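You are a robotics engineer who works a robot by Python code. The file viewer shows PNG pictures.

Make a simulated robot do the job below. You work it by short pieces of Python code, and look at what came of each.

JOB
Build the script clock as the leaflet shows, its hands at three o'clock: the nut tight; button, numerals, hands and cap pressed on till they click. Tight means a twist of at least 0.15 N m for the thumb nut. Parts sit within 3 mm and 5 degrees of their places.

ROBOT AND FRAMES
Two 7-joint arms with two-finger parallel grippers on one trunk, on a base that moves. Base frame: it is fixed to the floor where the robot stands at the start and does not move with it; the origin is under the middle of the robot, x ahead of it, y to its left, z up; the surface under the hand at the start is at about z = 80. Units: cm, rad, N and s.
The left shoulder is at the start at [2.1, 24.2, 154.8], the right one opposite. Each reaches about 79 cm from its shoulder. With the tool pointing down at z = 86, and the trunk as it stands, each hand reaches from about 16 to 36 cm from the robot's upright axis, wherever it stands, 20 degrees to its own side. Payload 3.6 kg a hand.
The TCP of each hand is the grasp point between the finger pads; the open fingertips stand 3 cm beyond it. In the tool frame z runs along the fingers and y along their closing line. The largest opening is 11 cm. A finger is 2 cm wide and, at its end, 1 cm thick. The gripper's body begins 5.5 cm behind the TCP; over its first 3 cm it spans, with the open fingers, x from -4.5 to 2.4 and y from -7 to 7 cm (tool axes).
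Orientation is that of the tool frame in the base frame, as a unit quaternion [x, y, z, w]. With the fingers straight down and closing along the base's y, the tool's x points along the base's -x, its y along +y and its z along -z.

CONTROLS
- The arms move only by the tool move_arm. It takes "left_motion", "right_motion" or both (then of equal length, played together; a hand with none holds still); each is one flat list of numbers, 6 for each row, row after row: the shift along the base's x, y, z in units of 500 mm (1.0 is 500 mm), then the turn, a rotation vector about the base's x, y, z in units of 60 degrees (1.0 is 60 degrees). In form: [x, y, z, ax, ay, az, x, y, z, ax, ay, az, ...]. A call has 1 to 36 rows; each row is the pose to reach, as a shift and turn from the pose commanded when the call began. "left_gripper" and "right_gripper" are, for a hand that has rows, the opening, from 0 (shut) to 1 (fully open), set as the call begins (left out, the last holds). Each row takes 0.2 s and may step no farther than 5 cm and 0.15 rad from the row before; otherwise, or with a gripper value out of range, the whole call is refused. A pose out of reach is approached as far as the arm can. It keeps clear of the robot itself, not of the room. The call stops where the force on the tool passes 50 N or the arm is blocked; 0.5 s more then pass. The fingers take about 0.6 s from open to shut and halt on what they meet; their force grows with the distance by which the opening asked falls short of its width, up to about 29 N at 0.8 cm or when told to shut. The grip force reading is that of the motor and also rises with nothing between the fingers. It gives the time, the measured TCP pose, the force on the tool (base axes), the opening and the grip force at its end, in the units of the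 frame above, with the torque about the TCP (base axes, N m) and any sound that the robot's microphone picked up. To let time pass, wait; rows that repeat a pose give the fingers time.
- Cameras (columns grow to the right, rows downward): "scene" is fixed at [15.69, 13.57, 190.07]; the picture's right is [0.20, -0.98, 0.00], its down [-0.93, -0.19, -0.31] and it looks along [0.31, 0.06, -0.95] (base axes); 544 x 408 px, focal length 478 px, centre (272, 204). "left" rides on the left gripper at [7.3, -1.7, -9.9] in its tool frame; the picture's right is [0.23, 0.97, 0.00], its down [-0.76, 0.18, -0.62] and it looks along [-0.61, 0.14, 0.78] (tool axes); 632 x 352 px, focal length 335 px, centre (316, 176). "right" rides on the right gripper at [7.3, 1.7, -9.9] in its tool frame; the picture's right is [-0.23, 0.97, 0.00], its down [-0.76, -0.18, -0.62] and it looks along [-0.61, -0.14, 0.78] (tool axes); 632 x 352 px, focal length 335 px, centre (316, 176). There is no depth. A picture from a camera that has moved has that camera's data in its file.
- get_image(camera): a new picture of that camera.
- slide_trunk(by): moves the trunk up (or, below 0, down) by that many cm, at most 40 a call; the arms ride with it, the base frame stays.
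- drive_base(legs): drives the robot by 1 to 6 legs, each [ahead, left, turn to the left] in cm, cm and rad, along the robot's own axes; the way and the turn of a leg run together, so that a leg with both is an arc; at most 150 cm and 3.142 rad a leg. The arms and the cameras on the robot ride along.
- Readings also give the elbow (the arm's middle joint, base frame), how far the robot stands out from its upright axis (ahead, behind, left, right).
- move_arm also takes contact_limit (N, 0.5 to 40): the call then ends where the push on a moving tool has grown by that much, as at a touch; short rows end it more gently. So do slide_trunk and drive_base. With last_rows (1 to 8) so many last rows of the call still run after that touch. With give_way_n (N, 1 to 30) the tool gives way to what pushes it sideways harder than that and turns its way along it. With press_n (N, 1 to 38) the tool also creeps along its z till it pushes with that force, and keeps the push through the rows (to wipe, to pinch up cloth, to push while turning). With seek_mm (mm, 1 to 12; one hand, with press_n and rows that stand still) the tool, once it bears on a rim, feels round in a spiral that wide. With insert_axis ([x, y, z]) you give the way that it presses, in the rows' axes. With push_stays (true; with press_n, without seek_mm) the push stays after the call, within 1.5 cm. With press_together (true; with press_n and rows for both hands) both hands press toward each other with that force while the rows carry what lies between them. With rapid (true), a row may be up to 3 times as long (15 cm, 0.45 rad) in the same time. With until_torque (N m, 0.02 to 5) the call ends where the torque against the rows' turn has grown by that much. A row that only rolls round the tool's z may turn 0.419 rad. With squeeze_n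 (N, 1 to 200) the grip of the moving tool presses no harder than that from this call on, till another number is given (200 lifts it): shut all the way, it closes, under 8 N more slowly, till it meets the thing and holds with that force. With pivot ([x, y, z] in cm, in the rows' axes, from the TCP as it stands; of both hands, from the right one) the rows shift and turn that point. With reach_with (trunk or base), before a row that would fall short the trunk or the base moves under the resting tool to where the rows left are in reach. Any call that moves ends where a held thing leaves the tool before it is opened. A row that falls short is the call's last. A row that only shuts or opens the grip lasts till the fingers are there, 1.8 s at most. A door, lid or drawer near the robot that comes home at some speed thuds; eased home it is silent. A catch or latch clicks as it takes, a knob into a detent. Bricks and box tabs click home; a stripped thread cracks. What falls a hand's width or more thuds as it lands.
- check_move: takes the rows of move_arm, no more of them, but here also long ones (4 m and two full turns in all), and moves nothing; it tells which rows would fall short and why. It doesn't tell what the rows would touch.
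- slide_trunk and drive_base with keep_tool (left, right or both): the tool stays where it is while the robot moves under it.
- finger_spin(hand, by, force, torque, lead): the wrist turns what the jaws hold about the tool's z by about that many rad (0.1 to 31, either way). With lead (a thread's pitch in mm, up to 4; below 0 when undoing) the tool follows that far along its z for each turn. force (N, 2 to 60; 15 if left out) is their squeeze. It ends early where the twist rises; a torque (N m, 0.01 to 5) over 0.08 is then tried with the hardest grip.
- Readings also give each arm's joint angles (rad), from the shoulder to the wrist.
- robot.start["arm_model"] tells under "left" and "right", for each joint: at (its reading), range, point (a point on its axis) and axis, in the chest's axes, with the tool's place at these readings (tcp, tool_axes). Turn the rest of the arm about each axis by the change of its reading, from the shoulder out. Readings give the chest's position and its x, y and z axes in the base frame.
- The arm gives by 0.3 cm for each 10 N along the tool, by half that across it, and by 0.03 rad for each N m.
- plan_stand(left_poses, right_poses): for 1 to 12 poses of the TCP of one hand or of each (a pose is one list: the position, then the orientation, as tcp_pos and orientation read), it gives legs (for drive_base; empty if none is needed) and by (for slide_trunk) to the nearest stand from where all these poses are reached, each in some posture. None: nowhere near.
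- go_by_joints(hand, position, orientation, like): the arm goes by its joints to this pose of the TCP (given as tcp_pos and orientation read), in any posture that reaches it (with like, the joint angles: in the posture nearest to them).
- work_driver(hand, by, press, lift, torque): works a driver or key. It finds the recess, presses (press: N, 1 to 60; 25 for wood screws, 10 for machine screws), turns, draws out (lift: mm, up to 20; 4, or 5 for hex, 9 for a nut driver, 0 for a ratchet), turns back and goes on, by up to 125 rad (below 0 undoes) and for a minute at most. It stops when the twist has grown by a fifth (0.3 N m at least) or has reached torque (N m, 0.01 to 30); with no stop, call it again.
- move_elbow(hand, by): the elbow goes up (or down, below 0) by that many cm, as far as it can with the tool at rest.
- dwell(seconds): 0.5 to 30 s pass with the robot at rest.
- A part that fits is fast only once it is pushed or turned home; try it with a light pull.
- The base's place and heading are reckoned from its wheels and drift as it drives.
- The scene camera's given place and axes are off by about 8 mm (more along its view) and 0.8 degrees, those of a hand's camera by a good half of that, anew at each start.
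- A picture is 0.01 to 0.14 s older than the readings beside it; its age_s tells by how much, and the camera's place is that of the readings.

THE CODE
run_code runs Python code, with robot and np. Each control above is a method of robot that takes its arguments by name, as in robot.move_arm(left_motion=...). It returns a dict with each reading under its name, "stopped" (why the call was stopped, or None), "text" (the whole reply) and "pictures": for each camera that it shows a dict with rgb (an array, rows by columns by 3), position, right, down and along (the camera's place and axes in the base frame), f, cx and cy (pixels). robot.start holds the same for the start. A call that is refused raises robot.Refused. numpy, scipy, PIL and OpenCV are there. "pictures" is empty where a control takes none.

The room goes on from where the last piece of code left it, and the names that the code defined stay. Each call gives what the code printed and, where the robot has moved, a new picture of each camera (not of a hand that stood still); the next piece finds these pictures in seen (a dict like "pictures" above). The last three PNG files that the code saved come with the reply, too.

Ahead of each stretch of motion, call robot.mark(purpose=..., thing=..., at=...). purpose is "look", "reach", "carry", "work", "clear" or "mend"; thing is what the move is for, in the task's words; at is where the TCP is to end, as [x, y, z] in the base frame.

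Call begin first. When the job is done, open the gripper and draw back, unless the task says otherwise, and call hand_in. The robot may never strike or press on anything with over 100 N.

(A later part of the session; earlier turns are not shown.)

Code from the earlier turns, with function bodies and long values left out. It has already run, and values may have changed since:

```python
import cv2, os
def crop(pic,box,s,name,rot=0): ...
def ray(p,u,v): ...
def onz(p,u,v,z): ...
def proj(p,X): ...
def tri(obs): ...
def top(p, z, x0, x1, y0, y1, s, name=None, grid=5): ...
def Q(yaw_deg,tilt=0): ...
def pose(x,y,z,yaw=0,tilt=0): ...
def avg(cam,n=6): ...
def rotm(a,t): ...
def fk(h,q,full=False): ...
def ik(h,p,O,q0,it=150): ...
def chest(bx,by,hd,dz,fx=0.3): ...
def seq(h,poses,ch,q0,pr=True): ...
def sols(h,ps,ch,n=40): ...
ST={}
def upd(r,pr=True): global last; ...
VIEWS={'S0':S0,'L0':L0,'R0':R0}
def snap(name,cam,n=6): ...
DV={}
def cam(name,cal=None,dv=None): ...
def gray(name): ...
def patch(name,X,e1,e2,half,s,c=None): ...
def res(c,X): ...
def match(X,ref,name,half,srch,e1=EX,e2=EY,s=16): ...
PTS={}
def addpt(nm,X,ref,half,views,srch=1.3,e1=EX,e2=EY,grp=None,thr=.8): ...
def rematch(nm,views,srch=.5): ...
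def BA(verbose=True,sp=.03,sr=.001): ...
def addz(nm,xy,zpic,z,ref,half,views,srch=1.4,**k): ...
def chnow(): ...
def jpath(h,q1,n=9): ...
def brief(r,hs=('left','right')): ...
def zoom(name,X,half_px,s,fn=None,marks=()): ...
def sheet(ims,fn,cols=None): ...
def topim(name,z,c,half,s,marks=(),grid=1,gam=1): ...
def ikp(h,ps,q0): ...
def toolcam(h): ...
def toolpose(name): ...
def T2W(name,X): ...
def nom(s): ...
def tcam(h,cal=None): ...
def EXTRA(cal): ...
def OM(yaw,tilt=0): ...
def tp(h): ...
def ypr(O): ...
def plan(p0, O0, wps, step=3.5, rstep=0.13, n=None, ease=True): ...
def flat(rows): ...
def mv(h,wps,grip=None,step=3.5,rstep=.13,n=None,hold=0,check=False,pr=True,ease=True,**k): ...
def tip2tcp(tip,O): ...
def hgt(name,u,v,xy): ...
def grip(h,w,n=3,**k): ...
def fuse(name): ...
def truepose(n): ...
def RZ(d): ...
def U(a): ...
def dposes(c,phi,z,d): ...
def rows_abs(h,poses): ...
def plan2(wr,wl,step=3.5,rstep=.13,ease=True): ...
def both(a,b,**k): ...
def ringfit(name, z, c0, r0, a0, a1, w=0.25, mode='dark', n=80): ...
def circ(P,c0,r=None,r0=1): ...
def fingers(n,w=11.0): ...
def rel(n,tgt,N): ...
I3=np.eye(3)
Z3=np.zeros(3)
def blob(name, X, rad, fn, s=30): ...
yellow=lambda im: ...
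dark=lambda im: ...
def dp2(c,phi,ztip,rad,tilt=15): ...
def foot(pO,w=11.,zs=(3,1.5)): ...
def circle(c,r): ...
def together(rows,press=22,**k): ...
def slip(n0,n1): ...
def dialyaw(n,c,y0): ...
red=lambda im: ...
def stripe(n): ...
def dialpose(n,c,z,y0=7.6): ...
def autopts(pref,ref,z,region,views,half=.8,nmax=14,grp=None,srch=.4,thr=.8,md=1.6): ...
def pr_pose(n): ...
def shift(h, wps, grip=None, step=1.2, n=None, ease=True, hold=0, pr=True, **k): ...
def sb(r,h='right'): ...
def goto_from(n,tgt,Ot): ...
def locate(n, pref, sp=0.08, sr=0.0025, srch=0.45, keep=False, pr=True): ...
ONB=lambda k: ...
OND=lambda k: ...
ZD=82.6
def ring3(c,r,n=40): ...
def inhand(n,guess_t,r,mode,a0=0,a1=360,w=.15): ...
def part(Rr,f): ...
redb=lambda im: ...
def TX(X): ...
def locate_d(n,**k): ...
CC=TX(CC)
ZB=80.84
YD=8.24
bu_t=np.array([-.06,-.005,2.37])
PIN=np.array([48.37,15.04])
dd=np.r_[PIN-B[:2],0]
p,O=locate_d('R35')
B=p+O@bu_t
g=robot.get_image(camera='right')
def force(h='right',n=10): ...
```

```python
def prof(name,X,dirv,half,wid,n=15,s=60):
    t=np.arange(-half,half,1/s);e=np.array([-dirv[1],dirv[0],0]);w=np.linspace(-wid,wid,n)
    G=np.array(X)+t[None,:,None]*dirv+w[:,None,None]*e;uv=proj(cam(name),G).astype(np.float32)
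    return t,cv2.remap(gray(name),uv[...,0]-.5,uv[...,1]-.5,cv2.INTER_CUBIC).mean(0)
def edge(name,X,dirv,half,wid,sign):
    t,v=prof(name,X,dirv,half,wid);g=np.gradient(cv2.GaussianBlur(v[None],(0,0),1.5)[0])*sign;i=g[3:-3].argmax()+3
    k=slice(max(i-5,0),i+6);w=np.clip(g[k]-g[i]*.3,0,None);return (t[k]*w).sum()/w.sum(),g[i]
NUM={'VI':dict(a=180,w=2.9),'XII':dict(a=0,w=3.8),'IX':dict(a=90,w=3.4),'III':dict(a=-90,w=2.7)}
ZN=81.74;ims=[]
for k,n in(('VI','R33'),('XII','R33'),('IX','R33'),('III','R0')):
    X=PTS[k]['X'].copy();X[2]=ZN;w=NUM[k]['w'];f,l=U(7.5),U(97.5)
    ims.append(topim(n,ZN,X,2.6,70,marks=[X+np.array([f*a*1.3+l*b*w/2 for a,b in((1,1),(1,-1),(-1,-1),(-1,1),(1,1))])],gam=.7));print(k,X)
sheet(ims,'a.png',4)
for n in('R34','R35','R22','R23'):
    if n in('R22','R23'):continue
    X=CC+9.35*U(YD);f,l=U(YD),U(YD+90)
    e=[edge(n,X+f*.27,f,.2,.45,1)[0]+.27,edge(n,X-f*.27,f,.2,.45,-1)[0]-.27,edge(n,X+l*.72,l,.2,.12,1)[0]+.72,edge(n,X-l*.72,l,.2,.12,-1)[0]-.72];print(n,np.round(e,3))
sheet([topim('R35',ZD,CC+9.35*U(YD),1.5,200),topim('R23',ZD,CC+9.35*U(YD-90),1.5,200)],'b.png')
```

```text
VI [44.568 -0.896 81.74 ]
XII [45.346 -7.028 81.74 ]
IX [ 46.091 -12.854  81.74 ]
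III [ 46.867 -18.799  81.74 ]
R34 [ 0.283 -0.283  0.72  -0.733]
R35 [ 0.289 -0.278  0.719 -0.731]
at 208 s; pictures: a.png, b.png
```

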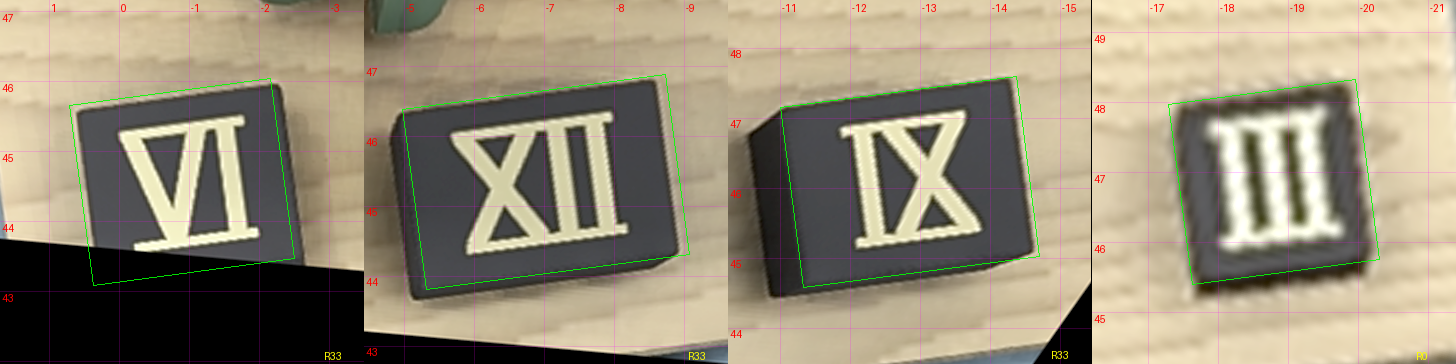

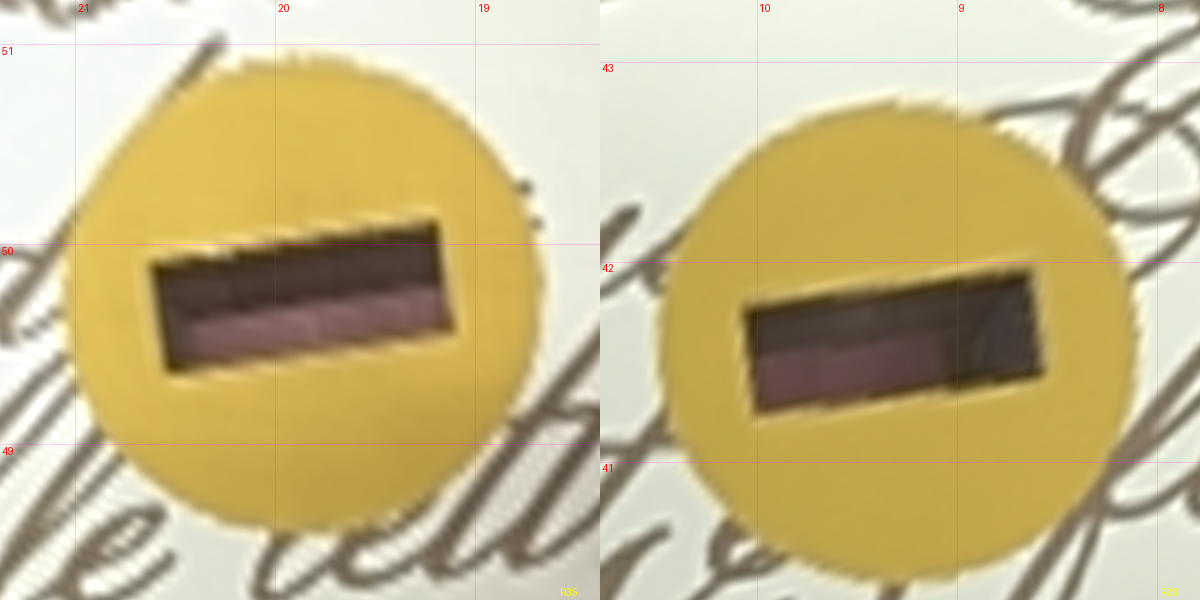

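```python
for k,xy,w in(('VI',(44.56,-1.0),2.98),('XII',(45.33,-6.97),3.68),('IX',(46.12,-12.82),3.33),('III',(46.86,-18.84),2.63)):NUM[k].update(xy=np.array(xy),w=w)
cnt=[36]
def look(where='b',left=False):
    cnt[0]+=1;n=f'R{cnt[0]}';snap(n,'right',4)
    p,O=locate(n,ONB_all) if where=='b' else locate_d(n)
    if left:snap('Ls','left',4);VIEWS['Ls'].pop('g',None);locate_d('Ls',pr=False)
    return n,p,O
ONB_all=lambda k:ONB(k)
def rect3(X,yaw,dx,dy): return np.array(X)+np.array([U(yaw)*a*dx+U(yaw+90)*b*dy for a,b in((1,1),(1,-1),(-1,-1),(-1,1),(1,1))])
def tile(n,X,w,yaw=7.5,zb=None):
    X=np.array(X,float);f,l=U(yaw),U(yaw+90);out={}
    for it in range(2):
        far=[edge(n,X+f*1.25+l*s*w*.25,f,.3,w*.15,1)[0] for s in(1,-1)]
        near=[edge(n,X-f*1.25+l*s*w*.25-[0,0,.9],f,.3,w*.15,-1)[0] for s in(1,-1)]
        X=X+f*(np.mean(far)+np.mean(near))/2
    dy=-np.degrees((far[0]-far[1]+near[0]-near[1])/2/(w*.5))
    t,v=prof(n,X+f*.8,l,w/2-.15,.04,3);b=t[v>(v.max()+v.min())/2];lat=(b.min()+b.max())/2
    print('tile',X.round(2),'depth %.2f'%(2.5+np.mean(far)-np.mean(near)),'yaw %.1f'%(yaw+dy),'lateral %.2f'%lat)
    return X+l*lat,yaw+dy
def to_tile(k,nfrom,up=2.4):
    q=NUM[k];tg=[*map(float,q['xy']),85.5];d,Rr=goto_from(nfrom,tg,OM(7.5))
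    top_=max(d[2],0)+q.get('clr',3.4)
    rows=np.vstack([np.zeros((1,6)),plan(Z3,I3,[(np.array([0,0,up]),I3),(d*[.45,.45,0]+[0,0,top_],part(Rr,.5)),(d*[.93,.93,0]+[0,0,d[2]+1.3],Rr),(d,Rr)],3.2)])
    robot.mark(purpose='reach',thing='numeral '+k,at=tg)
    r=sb(robot.move_arm(right_motion=flat(rows),right_gripper=(q['w']+1.0)/11))
    n,p,O=look();X,yw=tile(n,np.r_[q['xy'],ZN],q['w']);q['X']=X
    sheet([zoom(n,X,55,7,marks=[rect3(X,7.5,1.25,q['w']/2),rect3(X-[0,0,.9],7.5,1.25,q['w']/2)])],'a.png');return n
n=to_tile('VI','R35')
```

```text
t 210.8 tcp [44.5, -0.87, 85.33] F [1.3, 0.4, -1.0]  M [-0.01, -0.01, 0.01] grip 3.96 0.0 q7 1.745
R37 3 pts, res 3.89 true [44.29 -0.87 85.25] [ 7.45 -0.52  0.38] given [44.29 -0.96 85.28]
tile [44.3  -1.03 81.74] depth 2.47 yaw 7.5 lateral 0.08
at 211 s; pictures: scene, right, a.png
```

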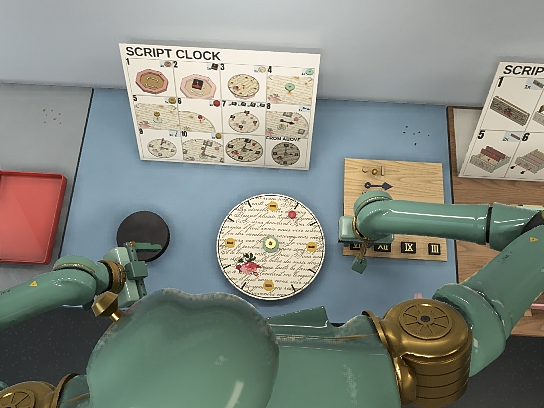

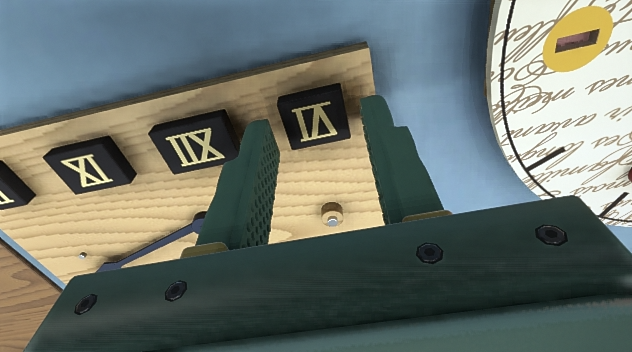

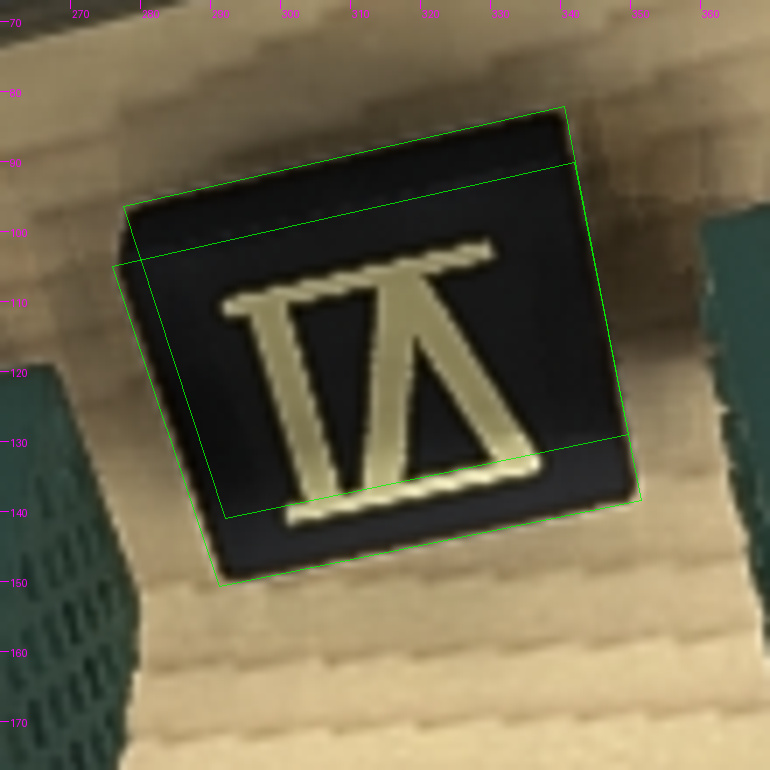

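```python
DV.pop('R37',None)
for k,ref in(('VI','R37'),('XII','R33'),('IX','R33'),('III','R37')):
    X=np.r_[NUM[k]['xy'],ZN]
    if ref=='R37':X=X+[-.25,0,0]
    addpt('gn'+k,X,ref,1.0,['R32','R33','R37','R0','L0','S4'],.6,grp='num',thr=.75);print(k,list(PTS['gn'+k]['obs']))
for k in('XII','IX','VI','III'):rematch(k,['R37','R33'],.6)
BA(False,sp=.09,sr=.003);pr_pose('R37')
AVOID=[((51,-.5),1.1),((52,-6.4),.7)]+[(q['xy'],2.3) for q in NUM.values()]
print(autopts('g37_','R37',ZB,(41,52,-20,3),['R0','R32','R33','L0'],grp='board',thr=.8,nmax=24,md=1.3,srch=.25))
addpt('gcorner',[42.1,1.65,ZB],'R37',.8,['R0','L0','S4'],.5,grp='board',thr=.7);print(PTS['gcorner']['obs'].keys())
BA(sp=.09,sr=.003);pr_pose('R37')
def tile(n,X,w,yaw=7.5):
    X=np.array(X,float);f,l=U(yaw),U(yaw+90)
    for it in range(2):
        far=[edge(n,X+f*1.24+l*s*w*.2,f,.25,w*.13,1)[0] for s in(1,-1)]
        near=[edge(n,X-f*1.24+l*s*w*.2-[0,0,.9],f,.25,w*.13,-1)[0] for s in(1,-1)]
        X=X+f*(np.mean(far)+np.mean(near))/2
    dy=-np.degrees((far[0]-far[1]+near[0]-near[1])/2/(w*.4))
    print('tile',X.round(2),'depth %.2f'%(2.48+np.mean(far)-np.mean(near)),'yaw %.1f'%(yaw+dy))
    return X,yaw+dy
def tile_lat(n,X,w,yaw=7.5):
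    l=U(yaw+90);a=edge(n,X+l*w/2+U(yaw)*.6,l,.3,.4,1)[0];b=edge(n,X-l*w/2+U(yaw)*.6,l,.3,.4,-1)[0];print('width %.2f lateral %.2f'%(w+a-b,(a+b)/2));return X+l*(a+b)/2
def grab_tile(k,n):
    q=NUM[k];X,_=tile(n,np.r_[q['xy'],ZN],q['w']);X=tile_lat(n,X,q['w']);tgt=[float(X[0]),float(X[1]),ZB+3.3]
    robot.mark(purpose='reach',thing='numeral '+k,at=tgt)
    r=shift('right',[goto_from(n,tgt,OM(7.5))],step=.7)
    r=shift('right',[(Z3,I3)],grip=0,n=1)
    n,p,O=look();X,yw=tile(n,X,q['w']);t=O.T@(X-p);print('in tool',t);t[1]=0.;q['t']=t;q['R']=O.T@RZ(7.5)
    for kk in(k,'gn'+k):PTS.pop(kk,None)
    sheet([zoom(n,X,55,7,marks=[rect3(p+O@t,7.5,1.24,q['w']/2),rect3(p+O@t-[0,0,.9],7.5,1.24,q['w']/2)])],'a.png');return n
n=grab_tile('VI','R37')
```

```text
VI ['R37', 'R0', 'L0']
XII ['R33', 'R32', 'R37', 'R0', 'L0']
IX ['R33', 'R32', 'R37', 'R0', 'L0', 'S4']
III ['R37']
R37 true [44.46 -0.9  85.35] [ 7.48 -0.38  0.31] given [44.29 -0.96 85.28]
9
dict_keys(['R37', 'L0', 'S4'])
left [ 0.004 -0.003  0.007 -0.187 -0.188 -0.84 ] +- [0.002 0.002 0.002 0.037 0.039 0.043]
right [ 0.004  0.006  0.004 -0.17   0.069 -0.277] +- [0.002 0.002 0.001 0.031 0.033 0.04 ]
scene [-0.     0.002  0.014  0.395  0.21   0.193] +- [0.003 0.002 0.001 0.244 0.335 0.096]
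odo [-0.085 -0.166 -0.002] +- [0.089 0.12  0.002]
{'board': np.float64(80.83), 'brk': np.float64(81.08), 'case': np.float64(81.97), 'dial': np.float64(82.79), 'jig': np.float64(80.65), 'num': np.float64(81.71), 'table': np.float64(79.82)}
L1 n26 0.05; S0 n30 0.10; L2 n26 0.05; L3 n19 0.05; S1 n27 0.12; L0 n44 0.13; R1 n27 0.16; L5 n4 0.09; R0 n26 0.09; R32 n26 0.07; R37 n15 0.08; R33 n22 0.08; R3 n9 0.16; R20 n6 0.04; R2 n20 0.09; R21 n3 0.10; R25 n10 0.11; R24 n13 0.14; R4 n2 0.05; R6 n3 0.15; R7 n3 0.14; R5 n2 0.10; S4 n6 0.21; R8 n1 0.03; R9 n3 0.15
R37 true [44.46 -0.9  85.37] [ 7.45 -0.39  0.37] given [44.29 -0.96 85.28]
tile [44.53 -1.   81.74] depth 2.50 yaw 7.5
width 2.96 lateral 0.04
t 211.7 tcp [44.81, -1.17, 84.16] F [0.7, -0.5, 0.0]  M [0.0, 0.02, -0.03] grip 3.96 0.1 q7 1.745
t 212.3 tcp [44.83, -1.16, 84.13] F [0.1, 0.4, 0.1] [0.07, -0.04, 0.18] M [-0.02, -0.04, 0.01] grip 2.9 28.9 q7 1.744
R38 12 pts, res 0.11 true [44.66 -0.98 84.21] [ 7.44  0.11 -0.16] given [44.59 -1.04 84.16]
tile [44.55 -0.96 81.74] depth 2.50 yaw 7.5
in tool [0.112 0.04  2.471]
at 212 s; pictures: scene, right, a.png
```

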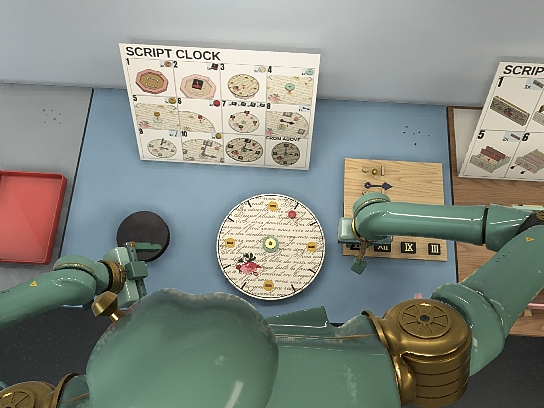

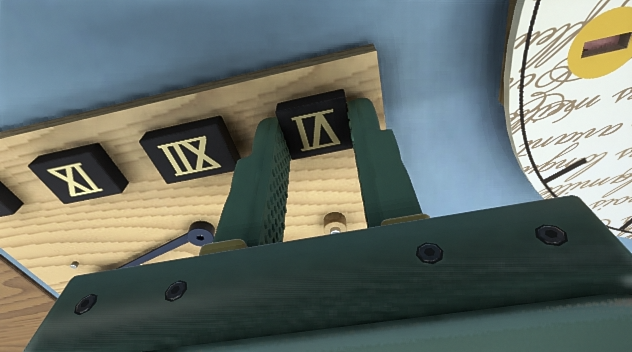

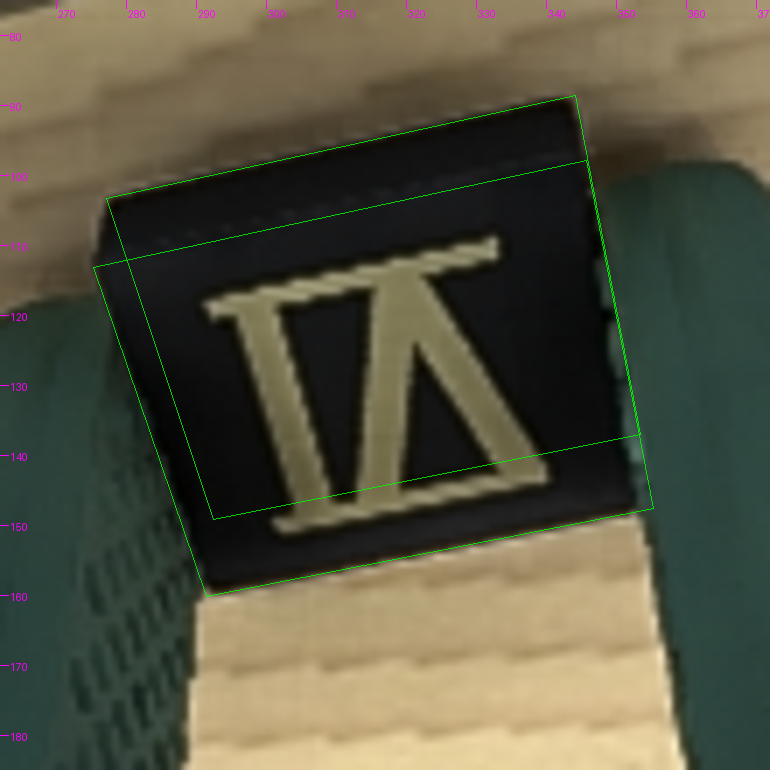

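```python
def slot(k): return CC+9.35*U(YD+NUM[k]['a'])
def carry_tile(k,n,peak=5.0,via=None):
    q=NUM[k];Oc=RZ(YD)@q['R'].T;Oc=OM(ypr(Oc)[0]);S=slot(k);tg=np.r_[S[:2],ZD+.9+1.3]-Oc@q['t']
    d,Rr=goto_from(n,tg,Oc)
    mid=d*[.5,.5,0]+[0,0,peak]+(np.array(via) if via is not None else 0)
    rows=plan(Z3,I3,[(np.array([0,0,1.2]),I3),(np.array([0,0,2.6])+d*[.04,.04,0],I3),(mid,part(Rr,.5)),(d*[.92,.92,0]+[0,0,d[2]+(1.0 if peak<5.5 else 2.2)],Rr),(d,Rr)],3.0)
    t=robot.check_move(right_motion=flat(rows))['text']
    if 'every' not in t:print(t);return n
    robot.mark(purpose='carry',thing='numeral '+k,at=list(map(float,tg)))
    r=sb(robot.move_arm(right_motion=flat(rows)))
    return show_tile(k)
def show_tile(k):
    q=NUM[k];S=slot(k);n,p,O=look('d',True);X=p+O@q['t'];yw=ypr(O@q['R']@OM(0))[0];print('tile',X.round(2),'slot',S.round(2),'yaw %.2f'%yw)
    m=[rect3(X,yw,1.24,q['w']/2),rect3(X-[0,0,.9],yw,1.24,q['w']/2),rect3(S,YD,.28,.725)]
    sheet([zoom(n,X-[0,0,1],55,7,marks=m),zoom('Ls',X-[0,0,1],32,12,marks=m+[rect3(X-[0,0,1.4],yw,.25,.7)])],'a.png');return n
n=carry_tile('VI',n)
```

```text
t 214.7 tcp [31.3, 17.17, 87.47] F [0.3, -0.8, -0.8]  M [0.01, -0.02, 0.02] grip 2.9 28.6 q7 2.562
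R39 8 pts, res 0.12 true [31.35 17.18 87.44] [ 8.5   0.16 -0.1 ] given [31.24 17.34 87.35]
tile [31.25 17.16 84.97] slot [31.22 17.2  82.6 ] yaw 8.55
at 215 s; pictures: scene, right, a.png
```

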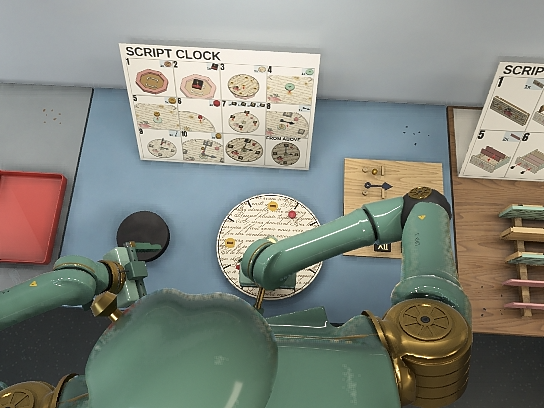

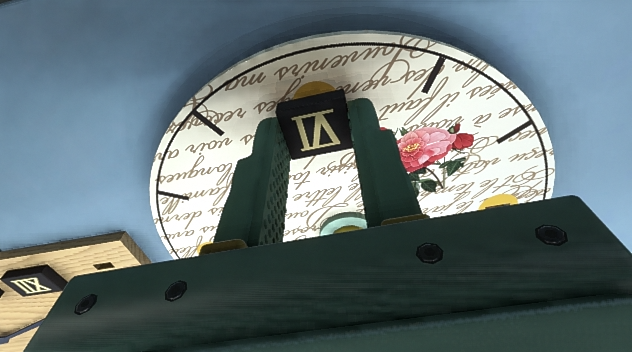

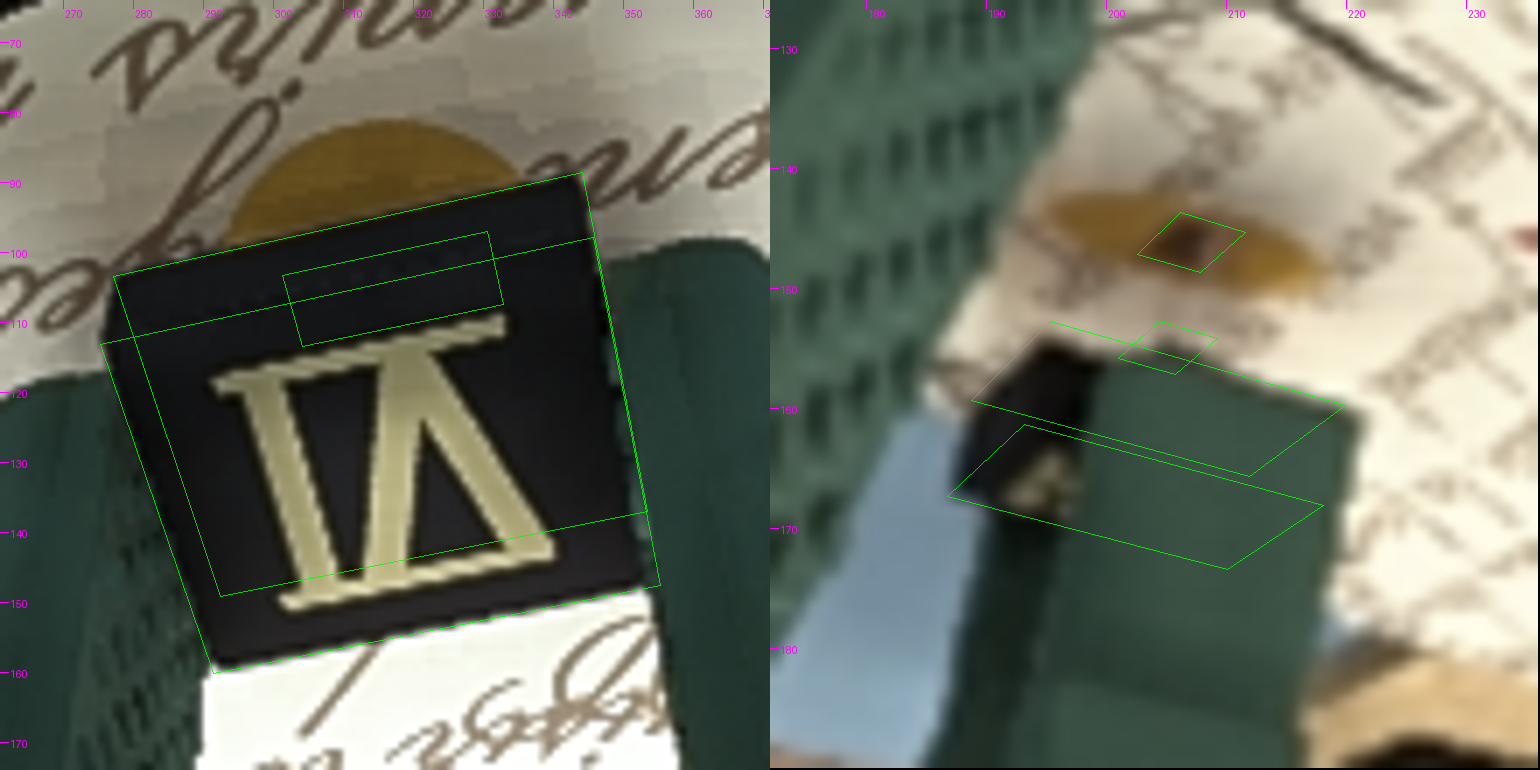

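```python
def lower_tile(k,n,lim=6):
    q=NUM[k];S=slot(k);p,O=truepose(n);X=p+O@q['t'];dd=np.r_[(S-X)[:2],0];Rr=RZ(YD-ypr(O@q['R']@OM(0))[0])
    dz=ZD+.9-X[2]
    robot.mark(purpose='work',thing='numeral '+k,at=list(map(float,p+dd+[0,0,dz])))
    r=shift('right',[(dd+[0,0,-.35],Rr),(dd+[0,0,dz-.4],Rr)],step=.25,ease=False,contact_limit=lim)
    return show_tile(k)
n=lower_tile('VI',n)
```

```text
t 217.0 tcp [31.27, 17.07, 85.86] F [-0.2, 0.8, 1.9]  M [-0.09, 0.03, 0.03] grip 2.9 29.0 q7 2.529
  >> heard: snap
  >> stopped in row 8 (right hand): the force on the tool changed by as much as was asked; the commanded pose now lies on the row's line, as far along as the tool got
R40 6 pts, res 0.27 true [31.33 17.2  85.95] [8.01 0.09 0.03] given [31.25 17.11 85.89]
tile [31.22 17.18 83.47] slot [31.22 17.2  82.6 ] yaw 8.06
at 217 s; pictures: scene, right, a.png
```

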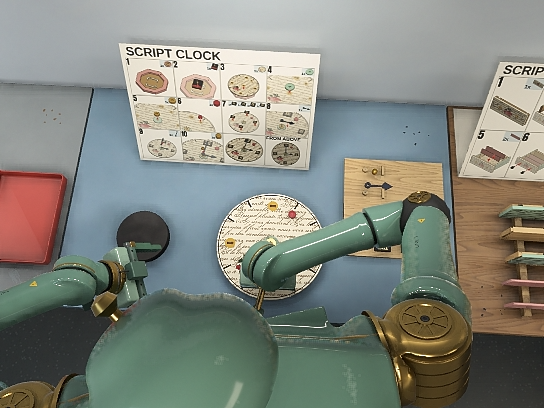

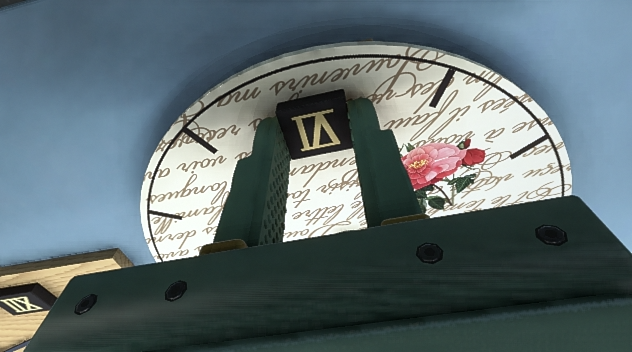

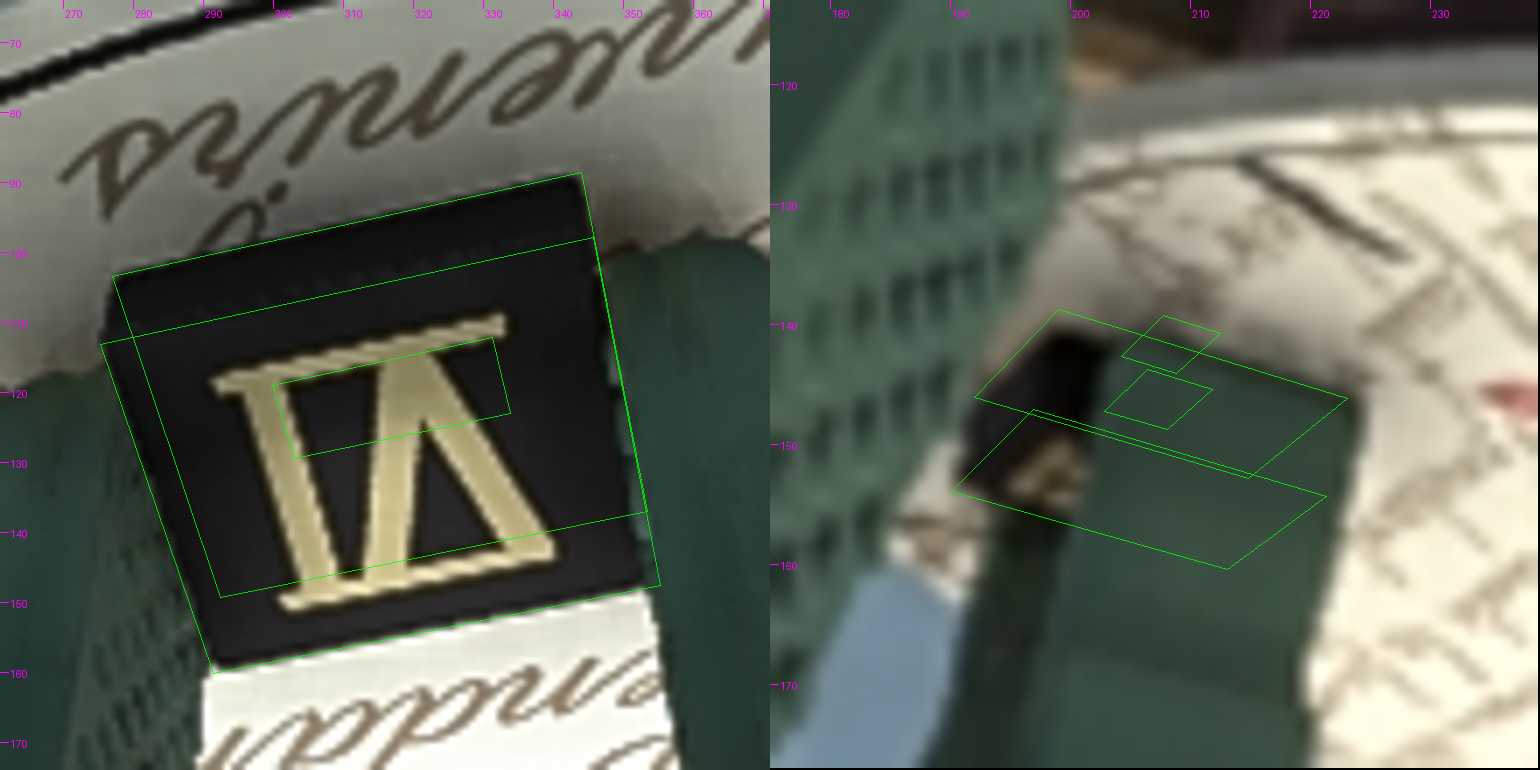

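```python
def pull(thing,want=3.0):
    fz=ST['right_contact_force'][2];dz=float(np.clip((fz+want)*.03,.02,.25))
    robot.mark(purpose='work',thing=thing,at=[float(x) for x in np.array(ST['right_tcp_pos'])+[0,0,dz]])
    r=shift('right',[([0,0,dz],I3)],n=1,hold=3);return r['right_mean force'][2]
f=pull('numeral VI')
if f<-1.3:n=to_tile('XII',n)
```

```text
t 217.8 tcp [31.36, 17.11, 86.04] F [0.0, 0.4, -0.6] [0.0, 0.28, 0.54] M [-0.03, 0.01, 0.03] grip 2.9 28.0 q7 2.532
  >> heard: pop
at 218 s; pictures: scene
```

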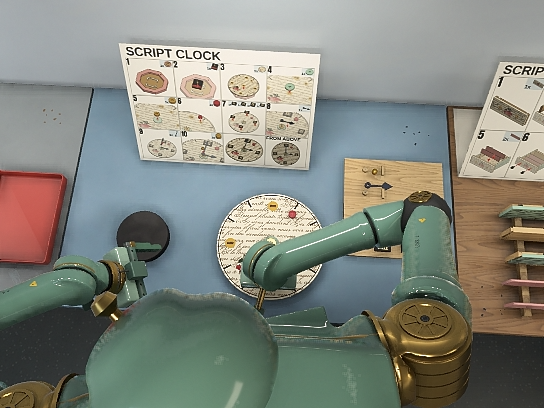

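```python
robot.mark(purpose='mend',thing='numeral VI',at=[31.33,17.2,86.75])
r=shift('right',[([0,0,.65],I3)],n=2)
n,p,O=look('d');X=p+O@NUM['VI']['t'];dd=np.r_[(slot('VI')-X)[:2],0];print(X,dd)
robot.mark(purpose='work',thing='numeral VI',at=[31.33,17.2,85.95])
r=shift('right',[(dd+[0,0,-.2],I3),(dd+[0,0,ZD+.9-X[2]-.6],I3)],step=.2,ease=False,contact_limit=12)
r=sb(robot.dwell(seconds=.5))
n=show_tile('VI')
```

```text
t 218.8 tcp [31.45, 17.07, 86.57] F [-0.3, -0.4, 0.0]  M [0.0, -0.01, -0.01] grip 2.9 29.2 q7 2.546
R41 8 pts, res 0.27 true [31.43 17.14 86.7 ] [7.81 0.15 0.13] given [31.3  17.12 86.67]
[31.327 17.127 84.225] [-0.11   0.072  0.   ]
t 220.8 tcp [31.19, 17.21, 85.89] F [0.5, -0.1, 2.6]  M [-0.06, 0.0, -0.04] grip 2.9 29.0 q7 2.532
  >> heard: snap
  >> stopped in row 7 (right hand): the force on the tool changed by as much as was asked; the commanded pose now lies on the row's line, as far along as the tool got
t 221.4 tcp [31.19, 17.21, 85.89] F [0.0, -0.1, 1.3] [0.17, 0.13, 1.63] M [-0.03, -0.02, -0.02] grip 2.9 29.1 q7 2.532
R42 6 pts, res 0.17 true [31.32 17.21 85.94] [ 8.04  0.12 -0.02] given [31.17 17.14 85.83]
tile [31.22 17.19 83.47] slot [31.22 17.2  82.6 ] yaw 8.10
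at 221 s; pictures: scene, a.png
```

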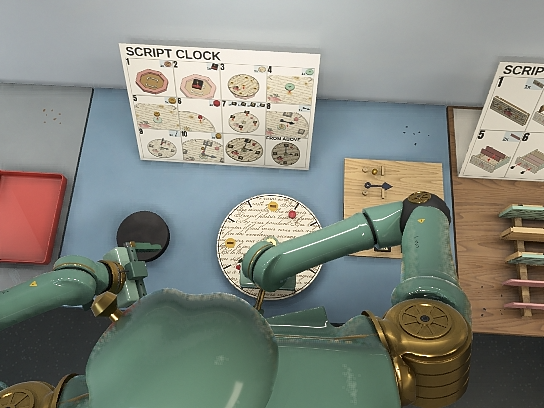

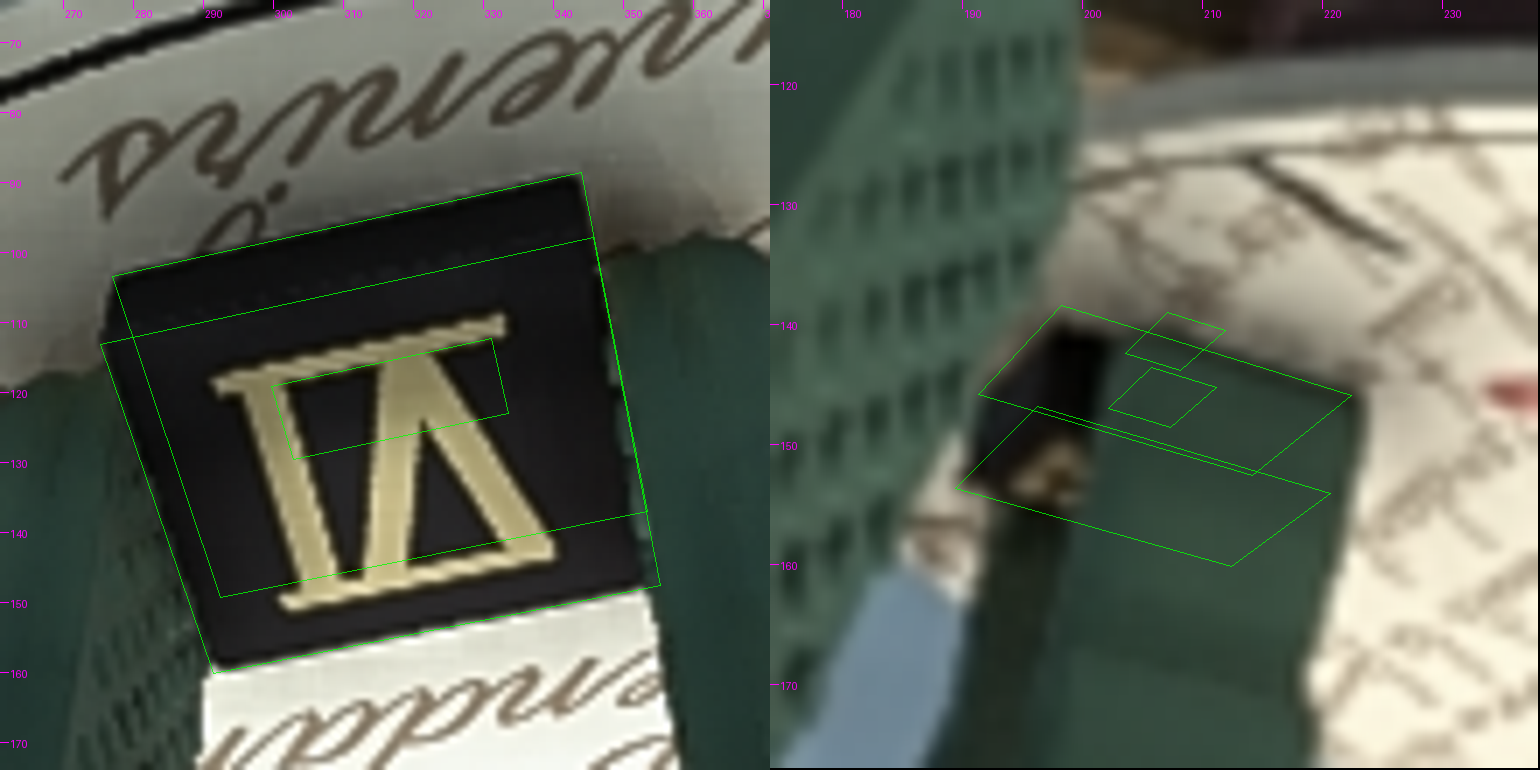

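```python
robot.mark(purpose='work',thing='numeral VI',at=[31.32,17.2,86.0])
r=shift('right',[([0,0,.08],I3)],n=2,hold=3)
```

```text
t 222.4 tcp [31.19, 17.2, 85.93] F [-0.1, -0.6, -1.3] [0.04, 0.31, -1.6] M [-0.04, 0.06, -0.01] grip 2.9 29.0 q7 2.532
at 222 s; pictures: scene
```

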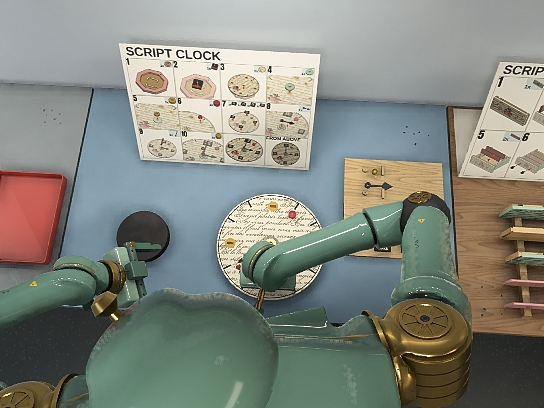

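```python
NUM['XII']['clr']=3.0
n=to_tile('XII',n)
```

```text
t 225.7 tcp [45.34, -7.08, 85.52] F [0.4, 0.2, 0.0]  M [-0.01, 0.02, -0.03] grip 4.68 0.0 q7 1.546
R43 11 pts, res 0.12 true [45.3  -7.06 85.55] [ 7.52 -0.15  0.25] given [45.34 -7.11 85.62]
tile [45.33 -6.97 81.74] depth 2.49 yaw 7.6
at 226 s; pictures: scene, right, a.png
```

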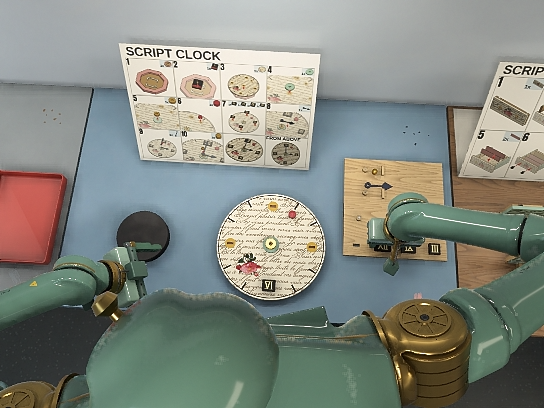

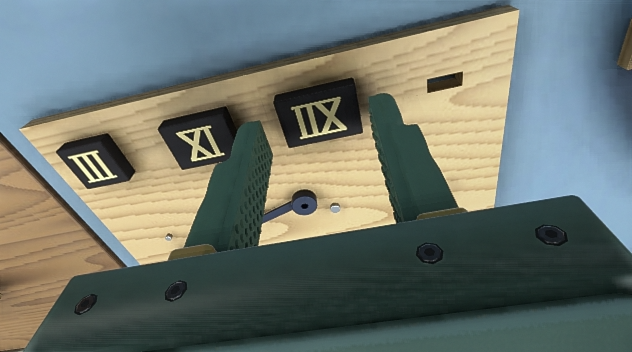

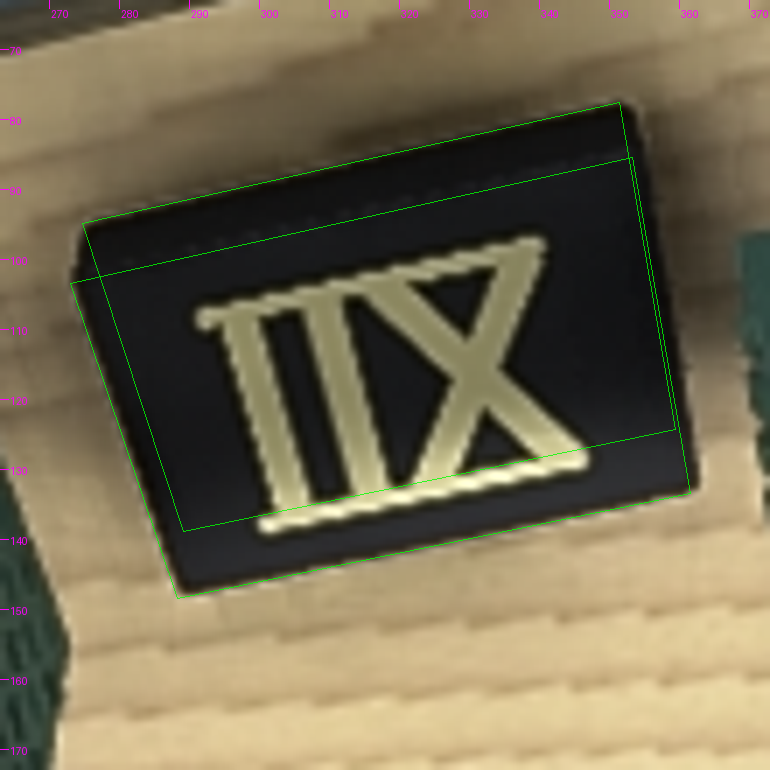

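```python
NUM['XII']['w']=3.76
n=grab_tile('XII',n)
if abs(ST['right_grip_width']-3.68)<.2: n=carry_tile('XII',n,peak=5.4)
```

```text
tile [45.33 -6.97 81.74] depth 2.49 yaw 7.6
width 3.74 lateral 0.05
t 226.6 tcp [45.36, -6.82, 84.22] F [0.3, -0.5, 0.2]  M [0.04, 0.01, 0.02] grip 4.68 0.0 q7 1.56
t 227.5 tcp [45.37, -6.9, 84.22] F [-0.3, 0.0, 0.3] [-0.07, -0.35, 0.09] M [0.01, -0.01, 0.01] grip 3.71 29.1 q7 1.56
R44 8 pts, res 0.22 true [45.25 -6.82 84.26] [ 7.55 -0.18 -0.33] given [45.12 -6.89 84.27]
tile [45.32 -6.92 81.74] depth 2.51 yaw 7.8
in tool [-0.068 -0.092  2.52 ]
t 230.3 tcp [49.65, 19.71, 87.1] F [0.4, -0.3, -0.4]  M [0.01, -0.01, -0.02] grip 3.71 28.1 q7 1.923
R45 8 pts, res 0.15 true [49.66 19.81 87.15] [ 8.    0.26 -0.1 ] given [49.45 19.79 87.15]
tile [49.74 19.81 84.63] slot [49.72 19.88 82.6 ] yaw 7.95
at 230 s; pictures: scene, right, a.png
```

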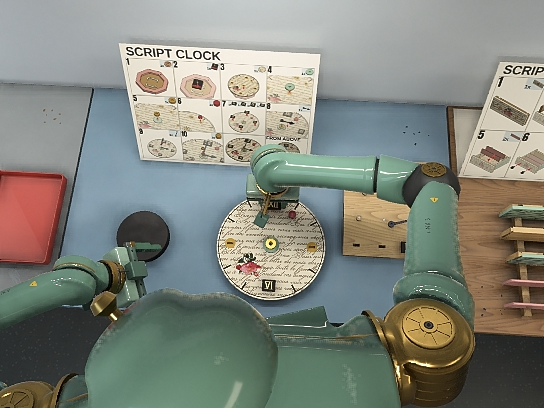

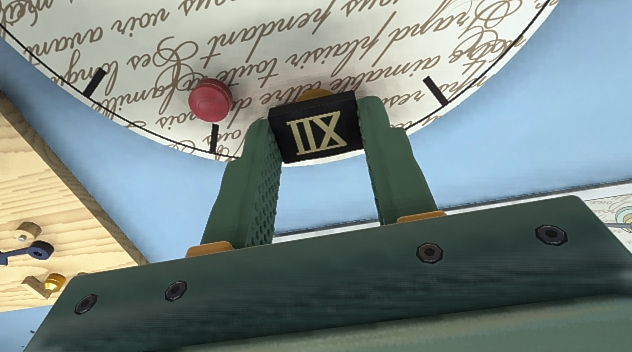

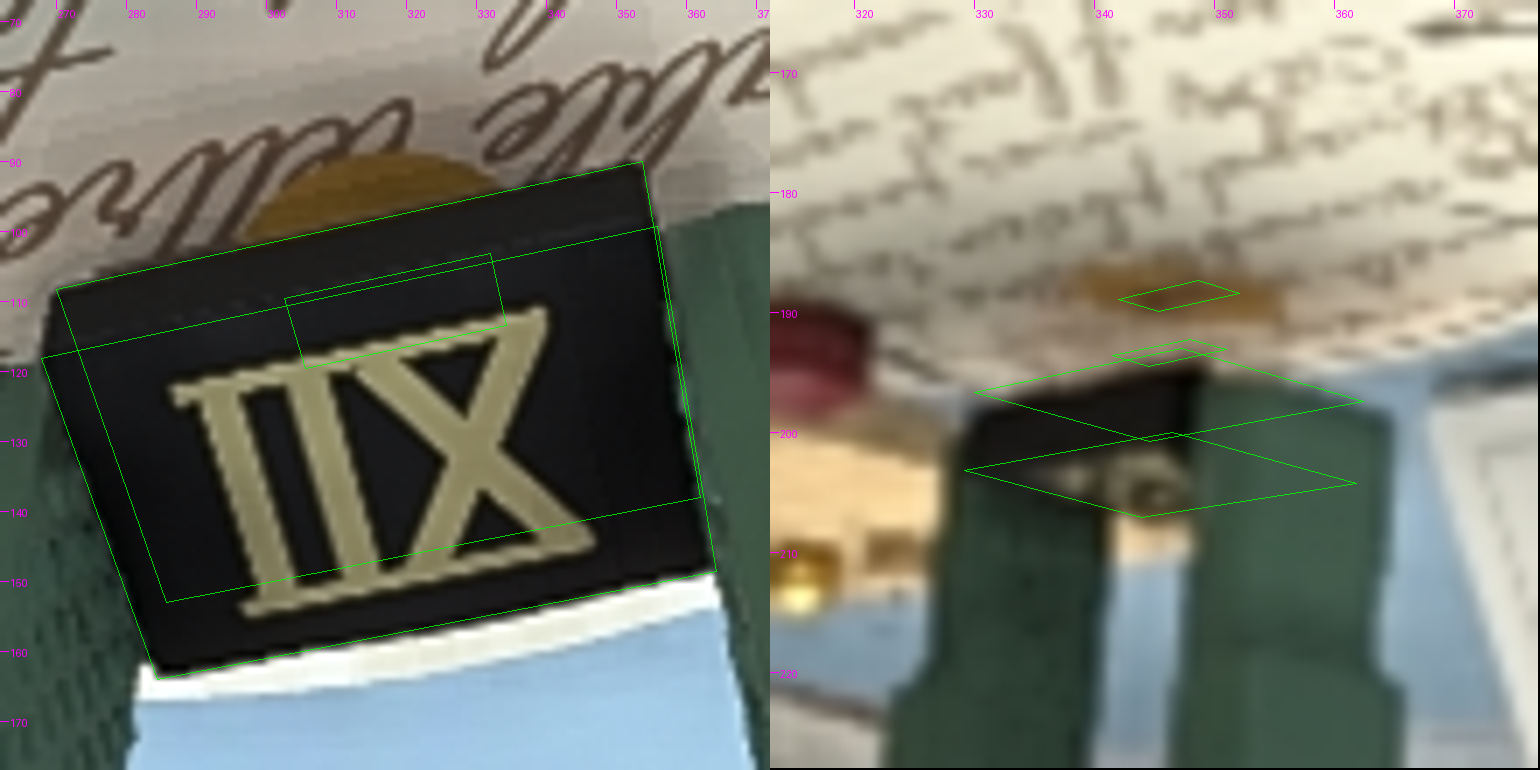

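```python
def pull(thing,want=1.4):
    fz=robot.dwell(seconds=.5)['right_mean force'][2];dz=(fz+want)/38.;print('resting force',fz)
    if dz<.01:return fz
    robot.mark(purpose='work',thing=thing,at=[float(x) for x in np.array(ST['right_tcp_pos'])+[0,0,dz]])
    r=shift('right',[([0,0,min(dz,.2)],I3)],n=2,hold=2);return r['right_mean force'][2]
n=lower_tile('XII',n,10)
if 'snap' in last['text']: f=pull('numeral XII')
```

```text
t 232.0 tcp [49.64, 19.86, 85.8] F [-0.1, -2.9, 7.4]  M [-0.04, 0.09, 0.02] grip 3.71 29.0 q7 1.885
  >> heard: snap
R46 5 pts, res 0.06 true [49.72 19.88 85.91] [8.34 0.03 0.02] given [49.7  19.8  85.88]
tile [49.78 19.89 83.39] slot [49.72 19.88 82.6 ] yaw 8.28
resting force 6.75
t 233.4 tcp [49.61, 19.86, 85.83] F [3.3, 0.2, -0.9] [2.07, 0.13, -0.69] M [-0.01, 0.04, 0.01] grip 3.71 28.6 q7 1.888
at 233 s; pictures: scene, right, a.png
```

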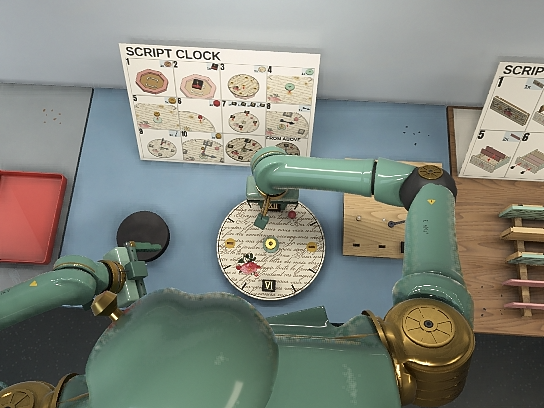

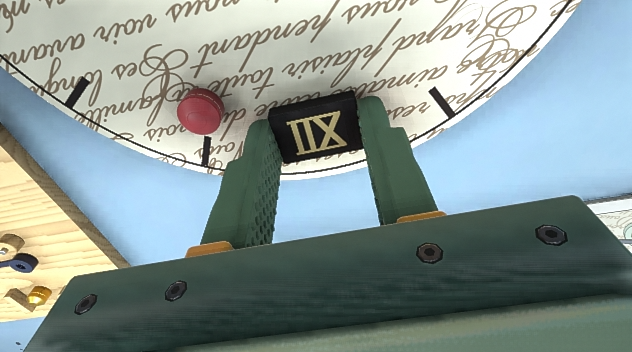

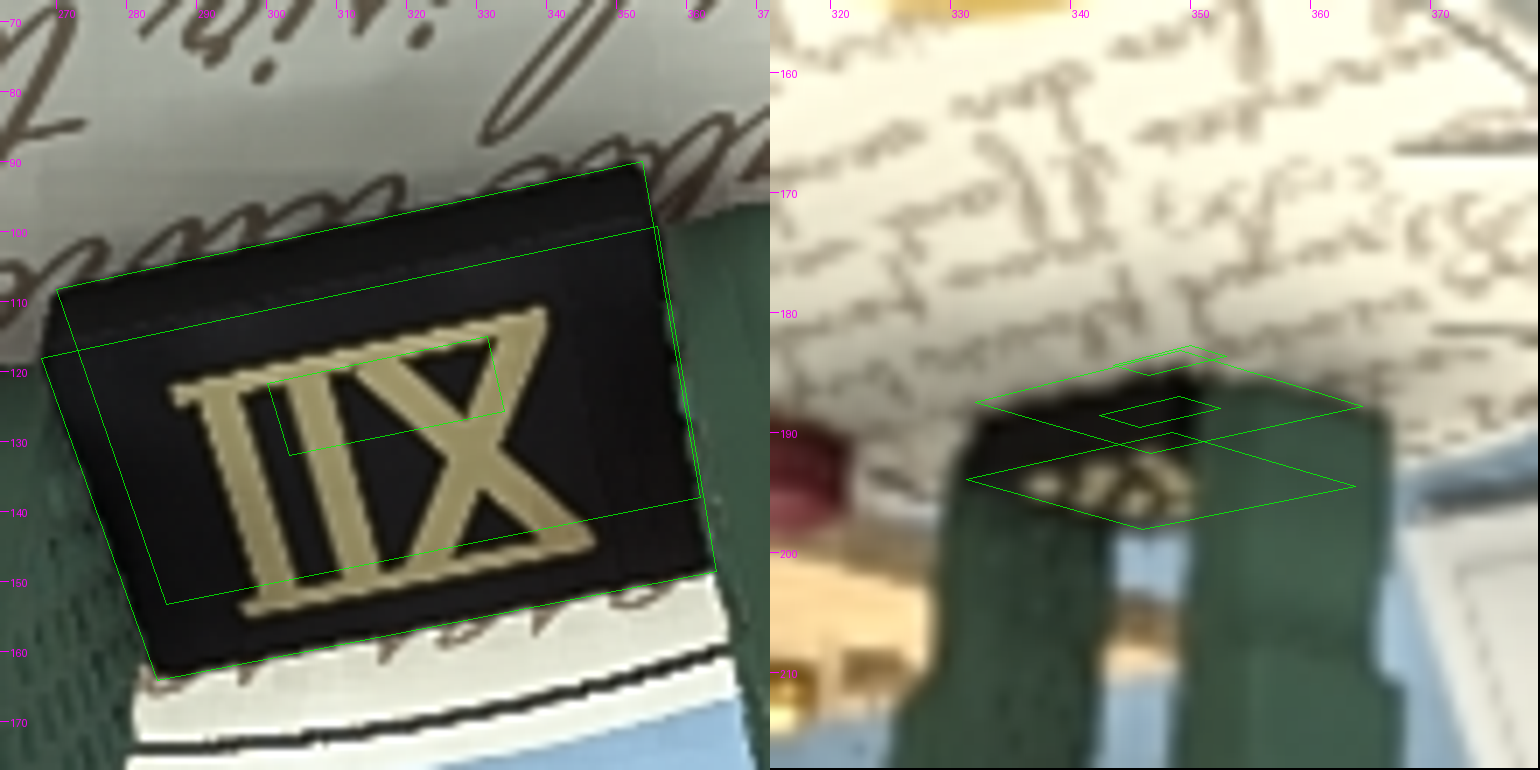

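```python
NUM['IX']['clr']=3.0
n=to_tile('IX',n)
```

```text
t 236.8 tcp [45.87, -13.06, 85.07] F [0.5, -0.9, -0.2]  M [0.01, 0.0, 0.0] grip 4.29 0.0 q7 1.323
R47 12 pts, res 0.16 true [ 45.78 -12.86  85.28] [8.07 0.39 0.41] given [ 45.75 -12.99  85.22]
tile [ 46.11 -12.82  81.74] depth 2.48 yaw 7.6
at 237 s; pictures: scene, right, a.png
```

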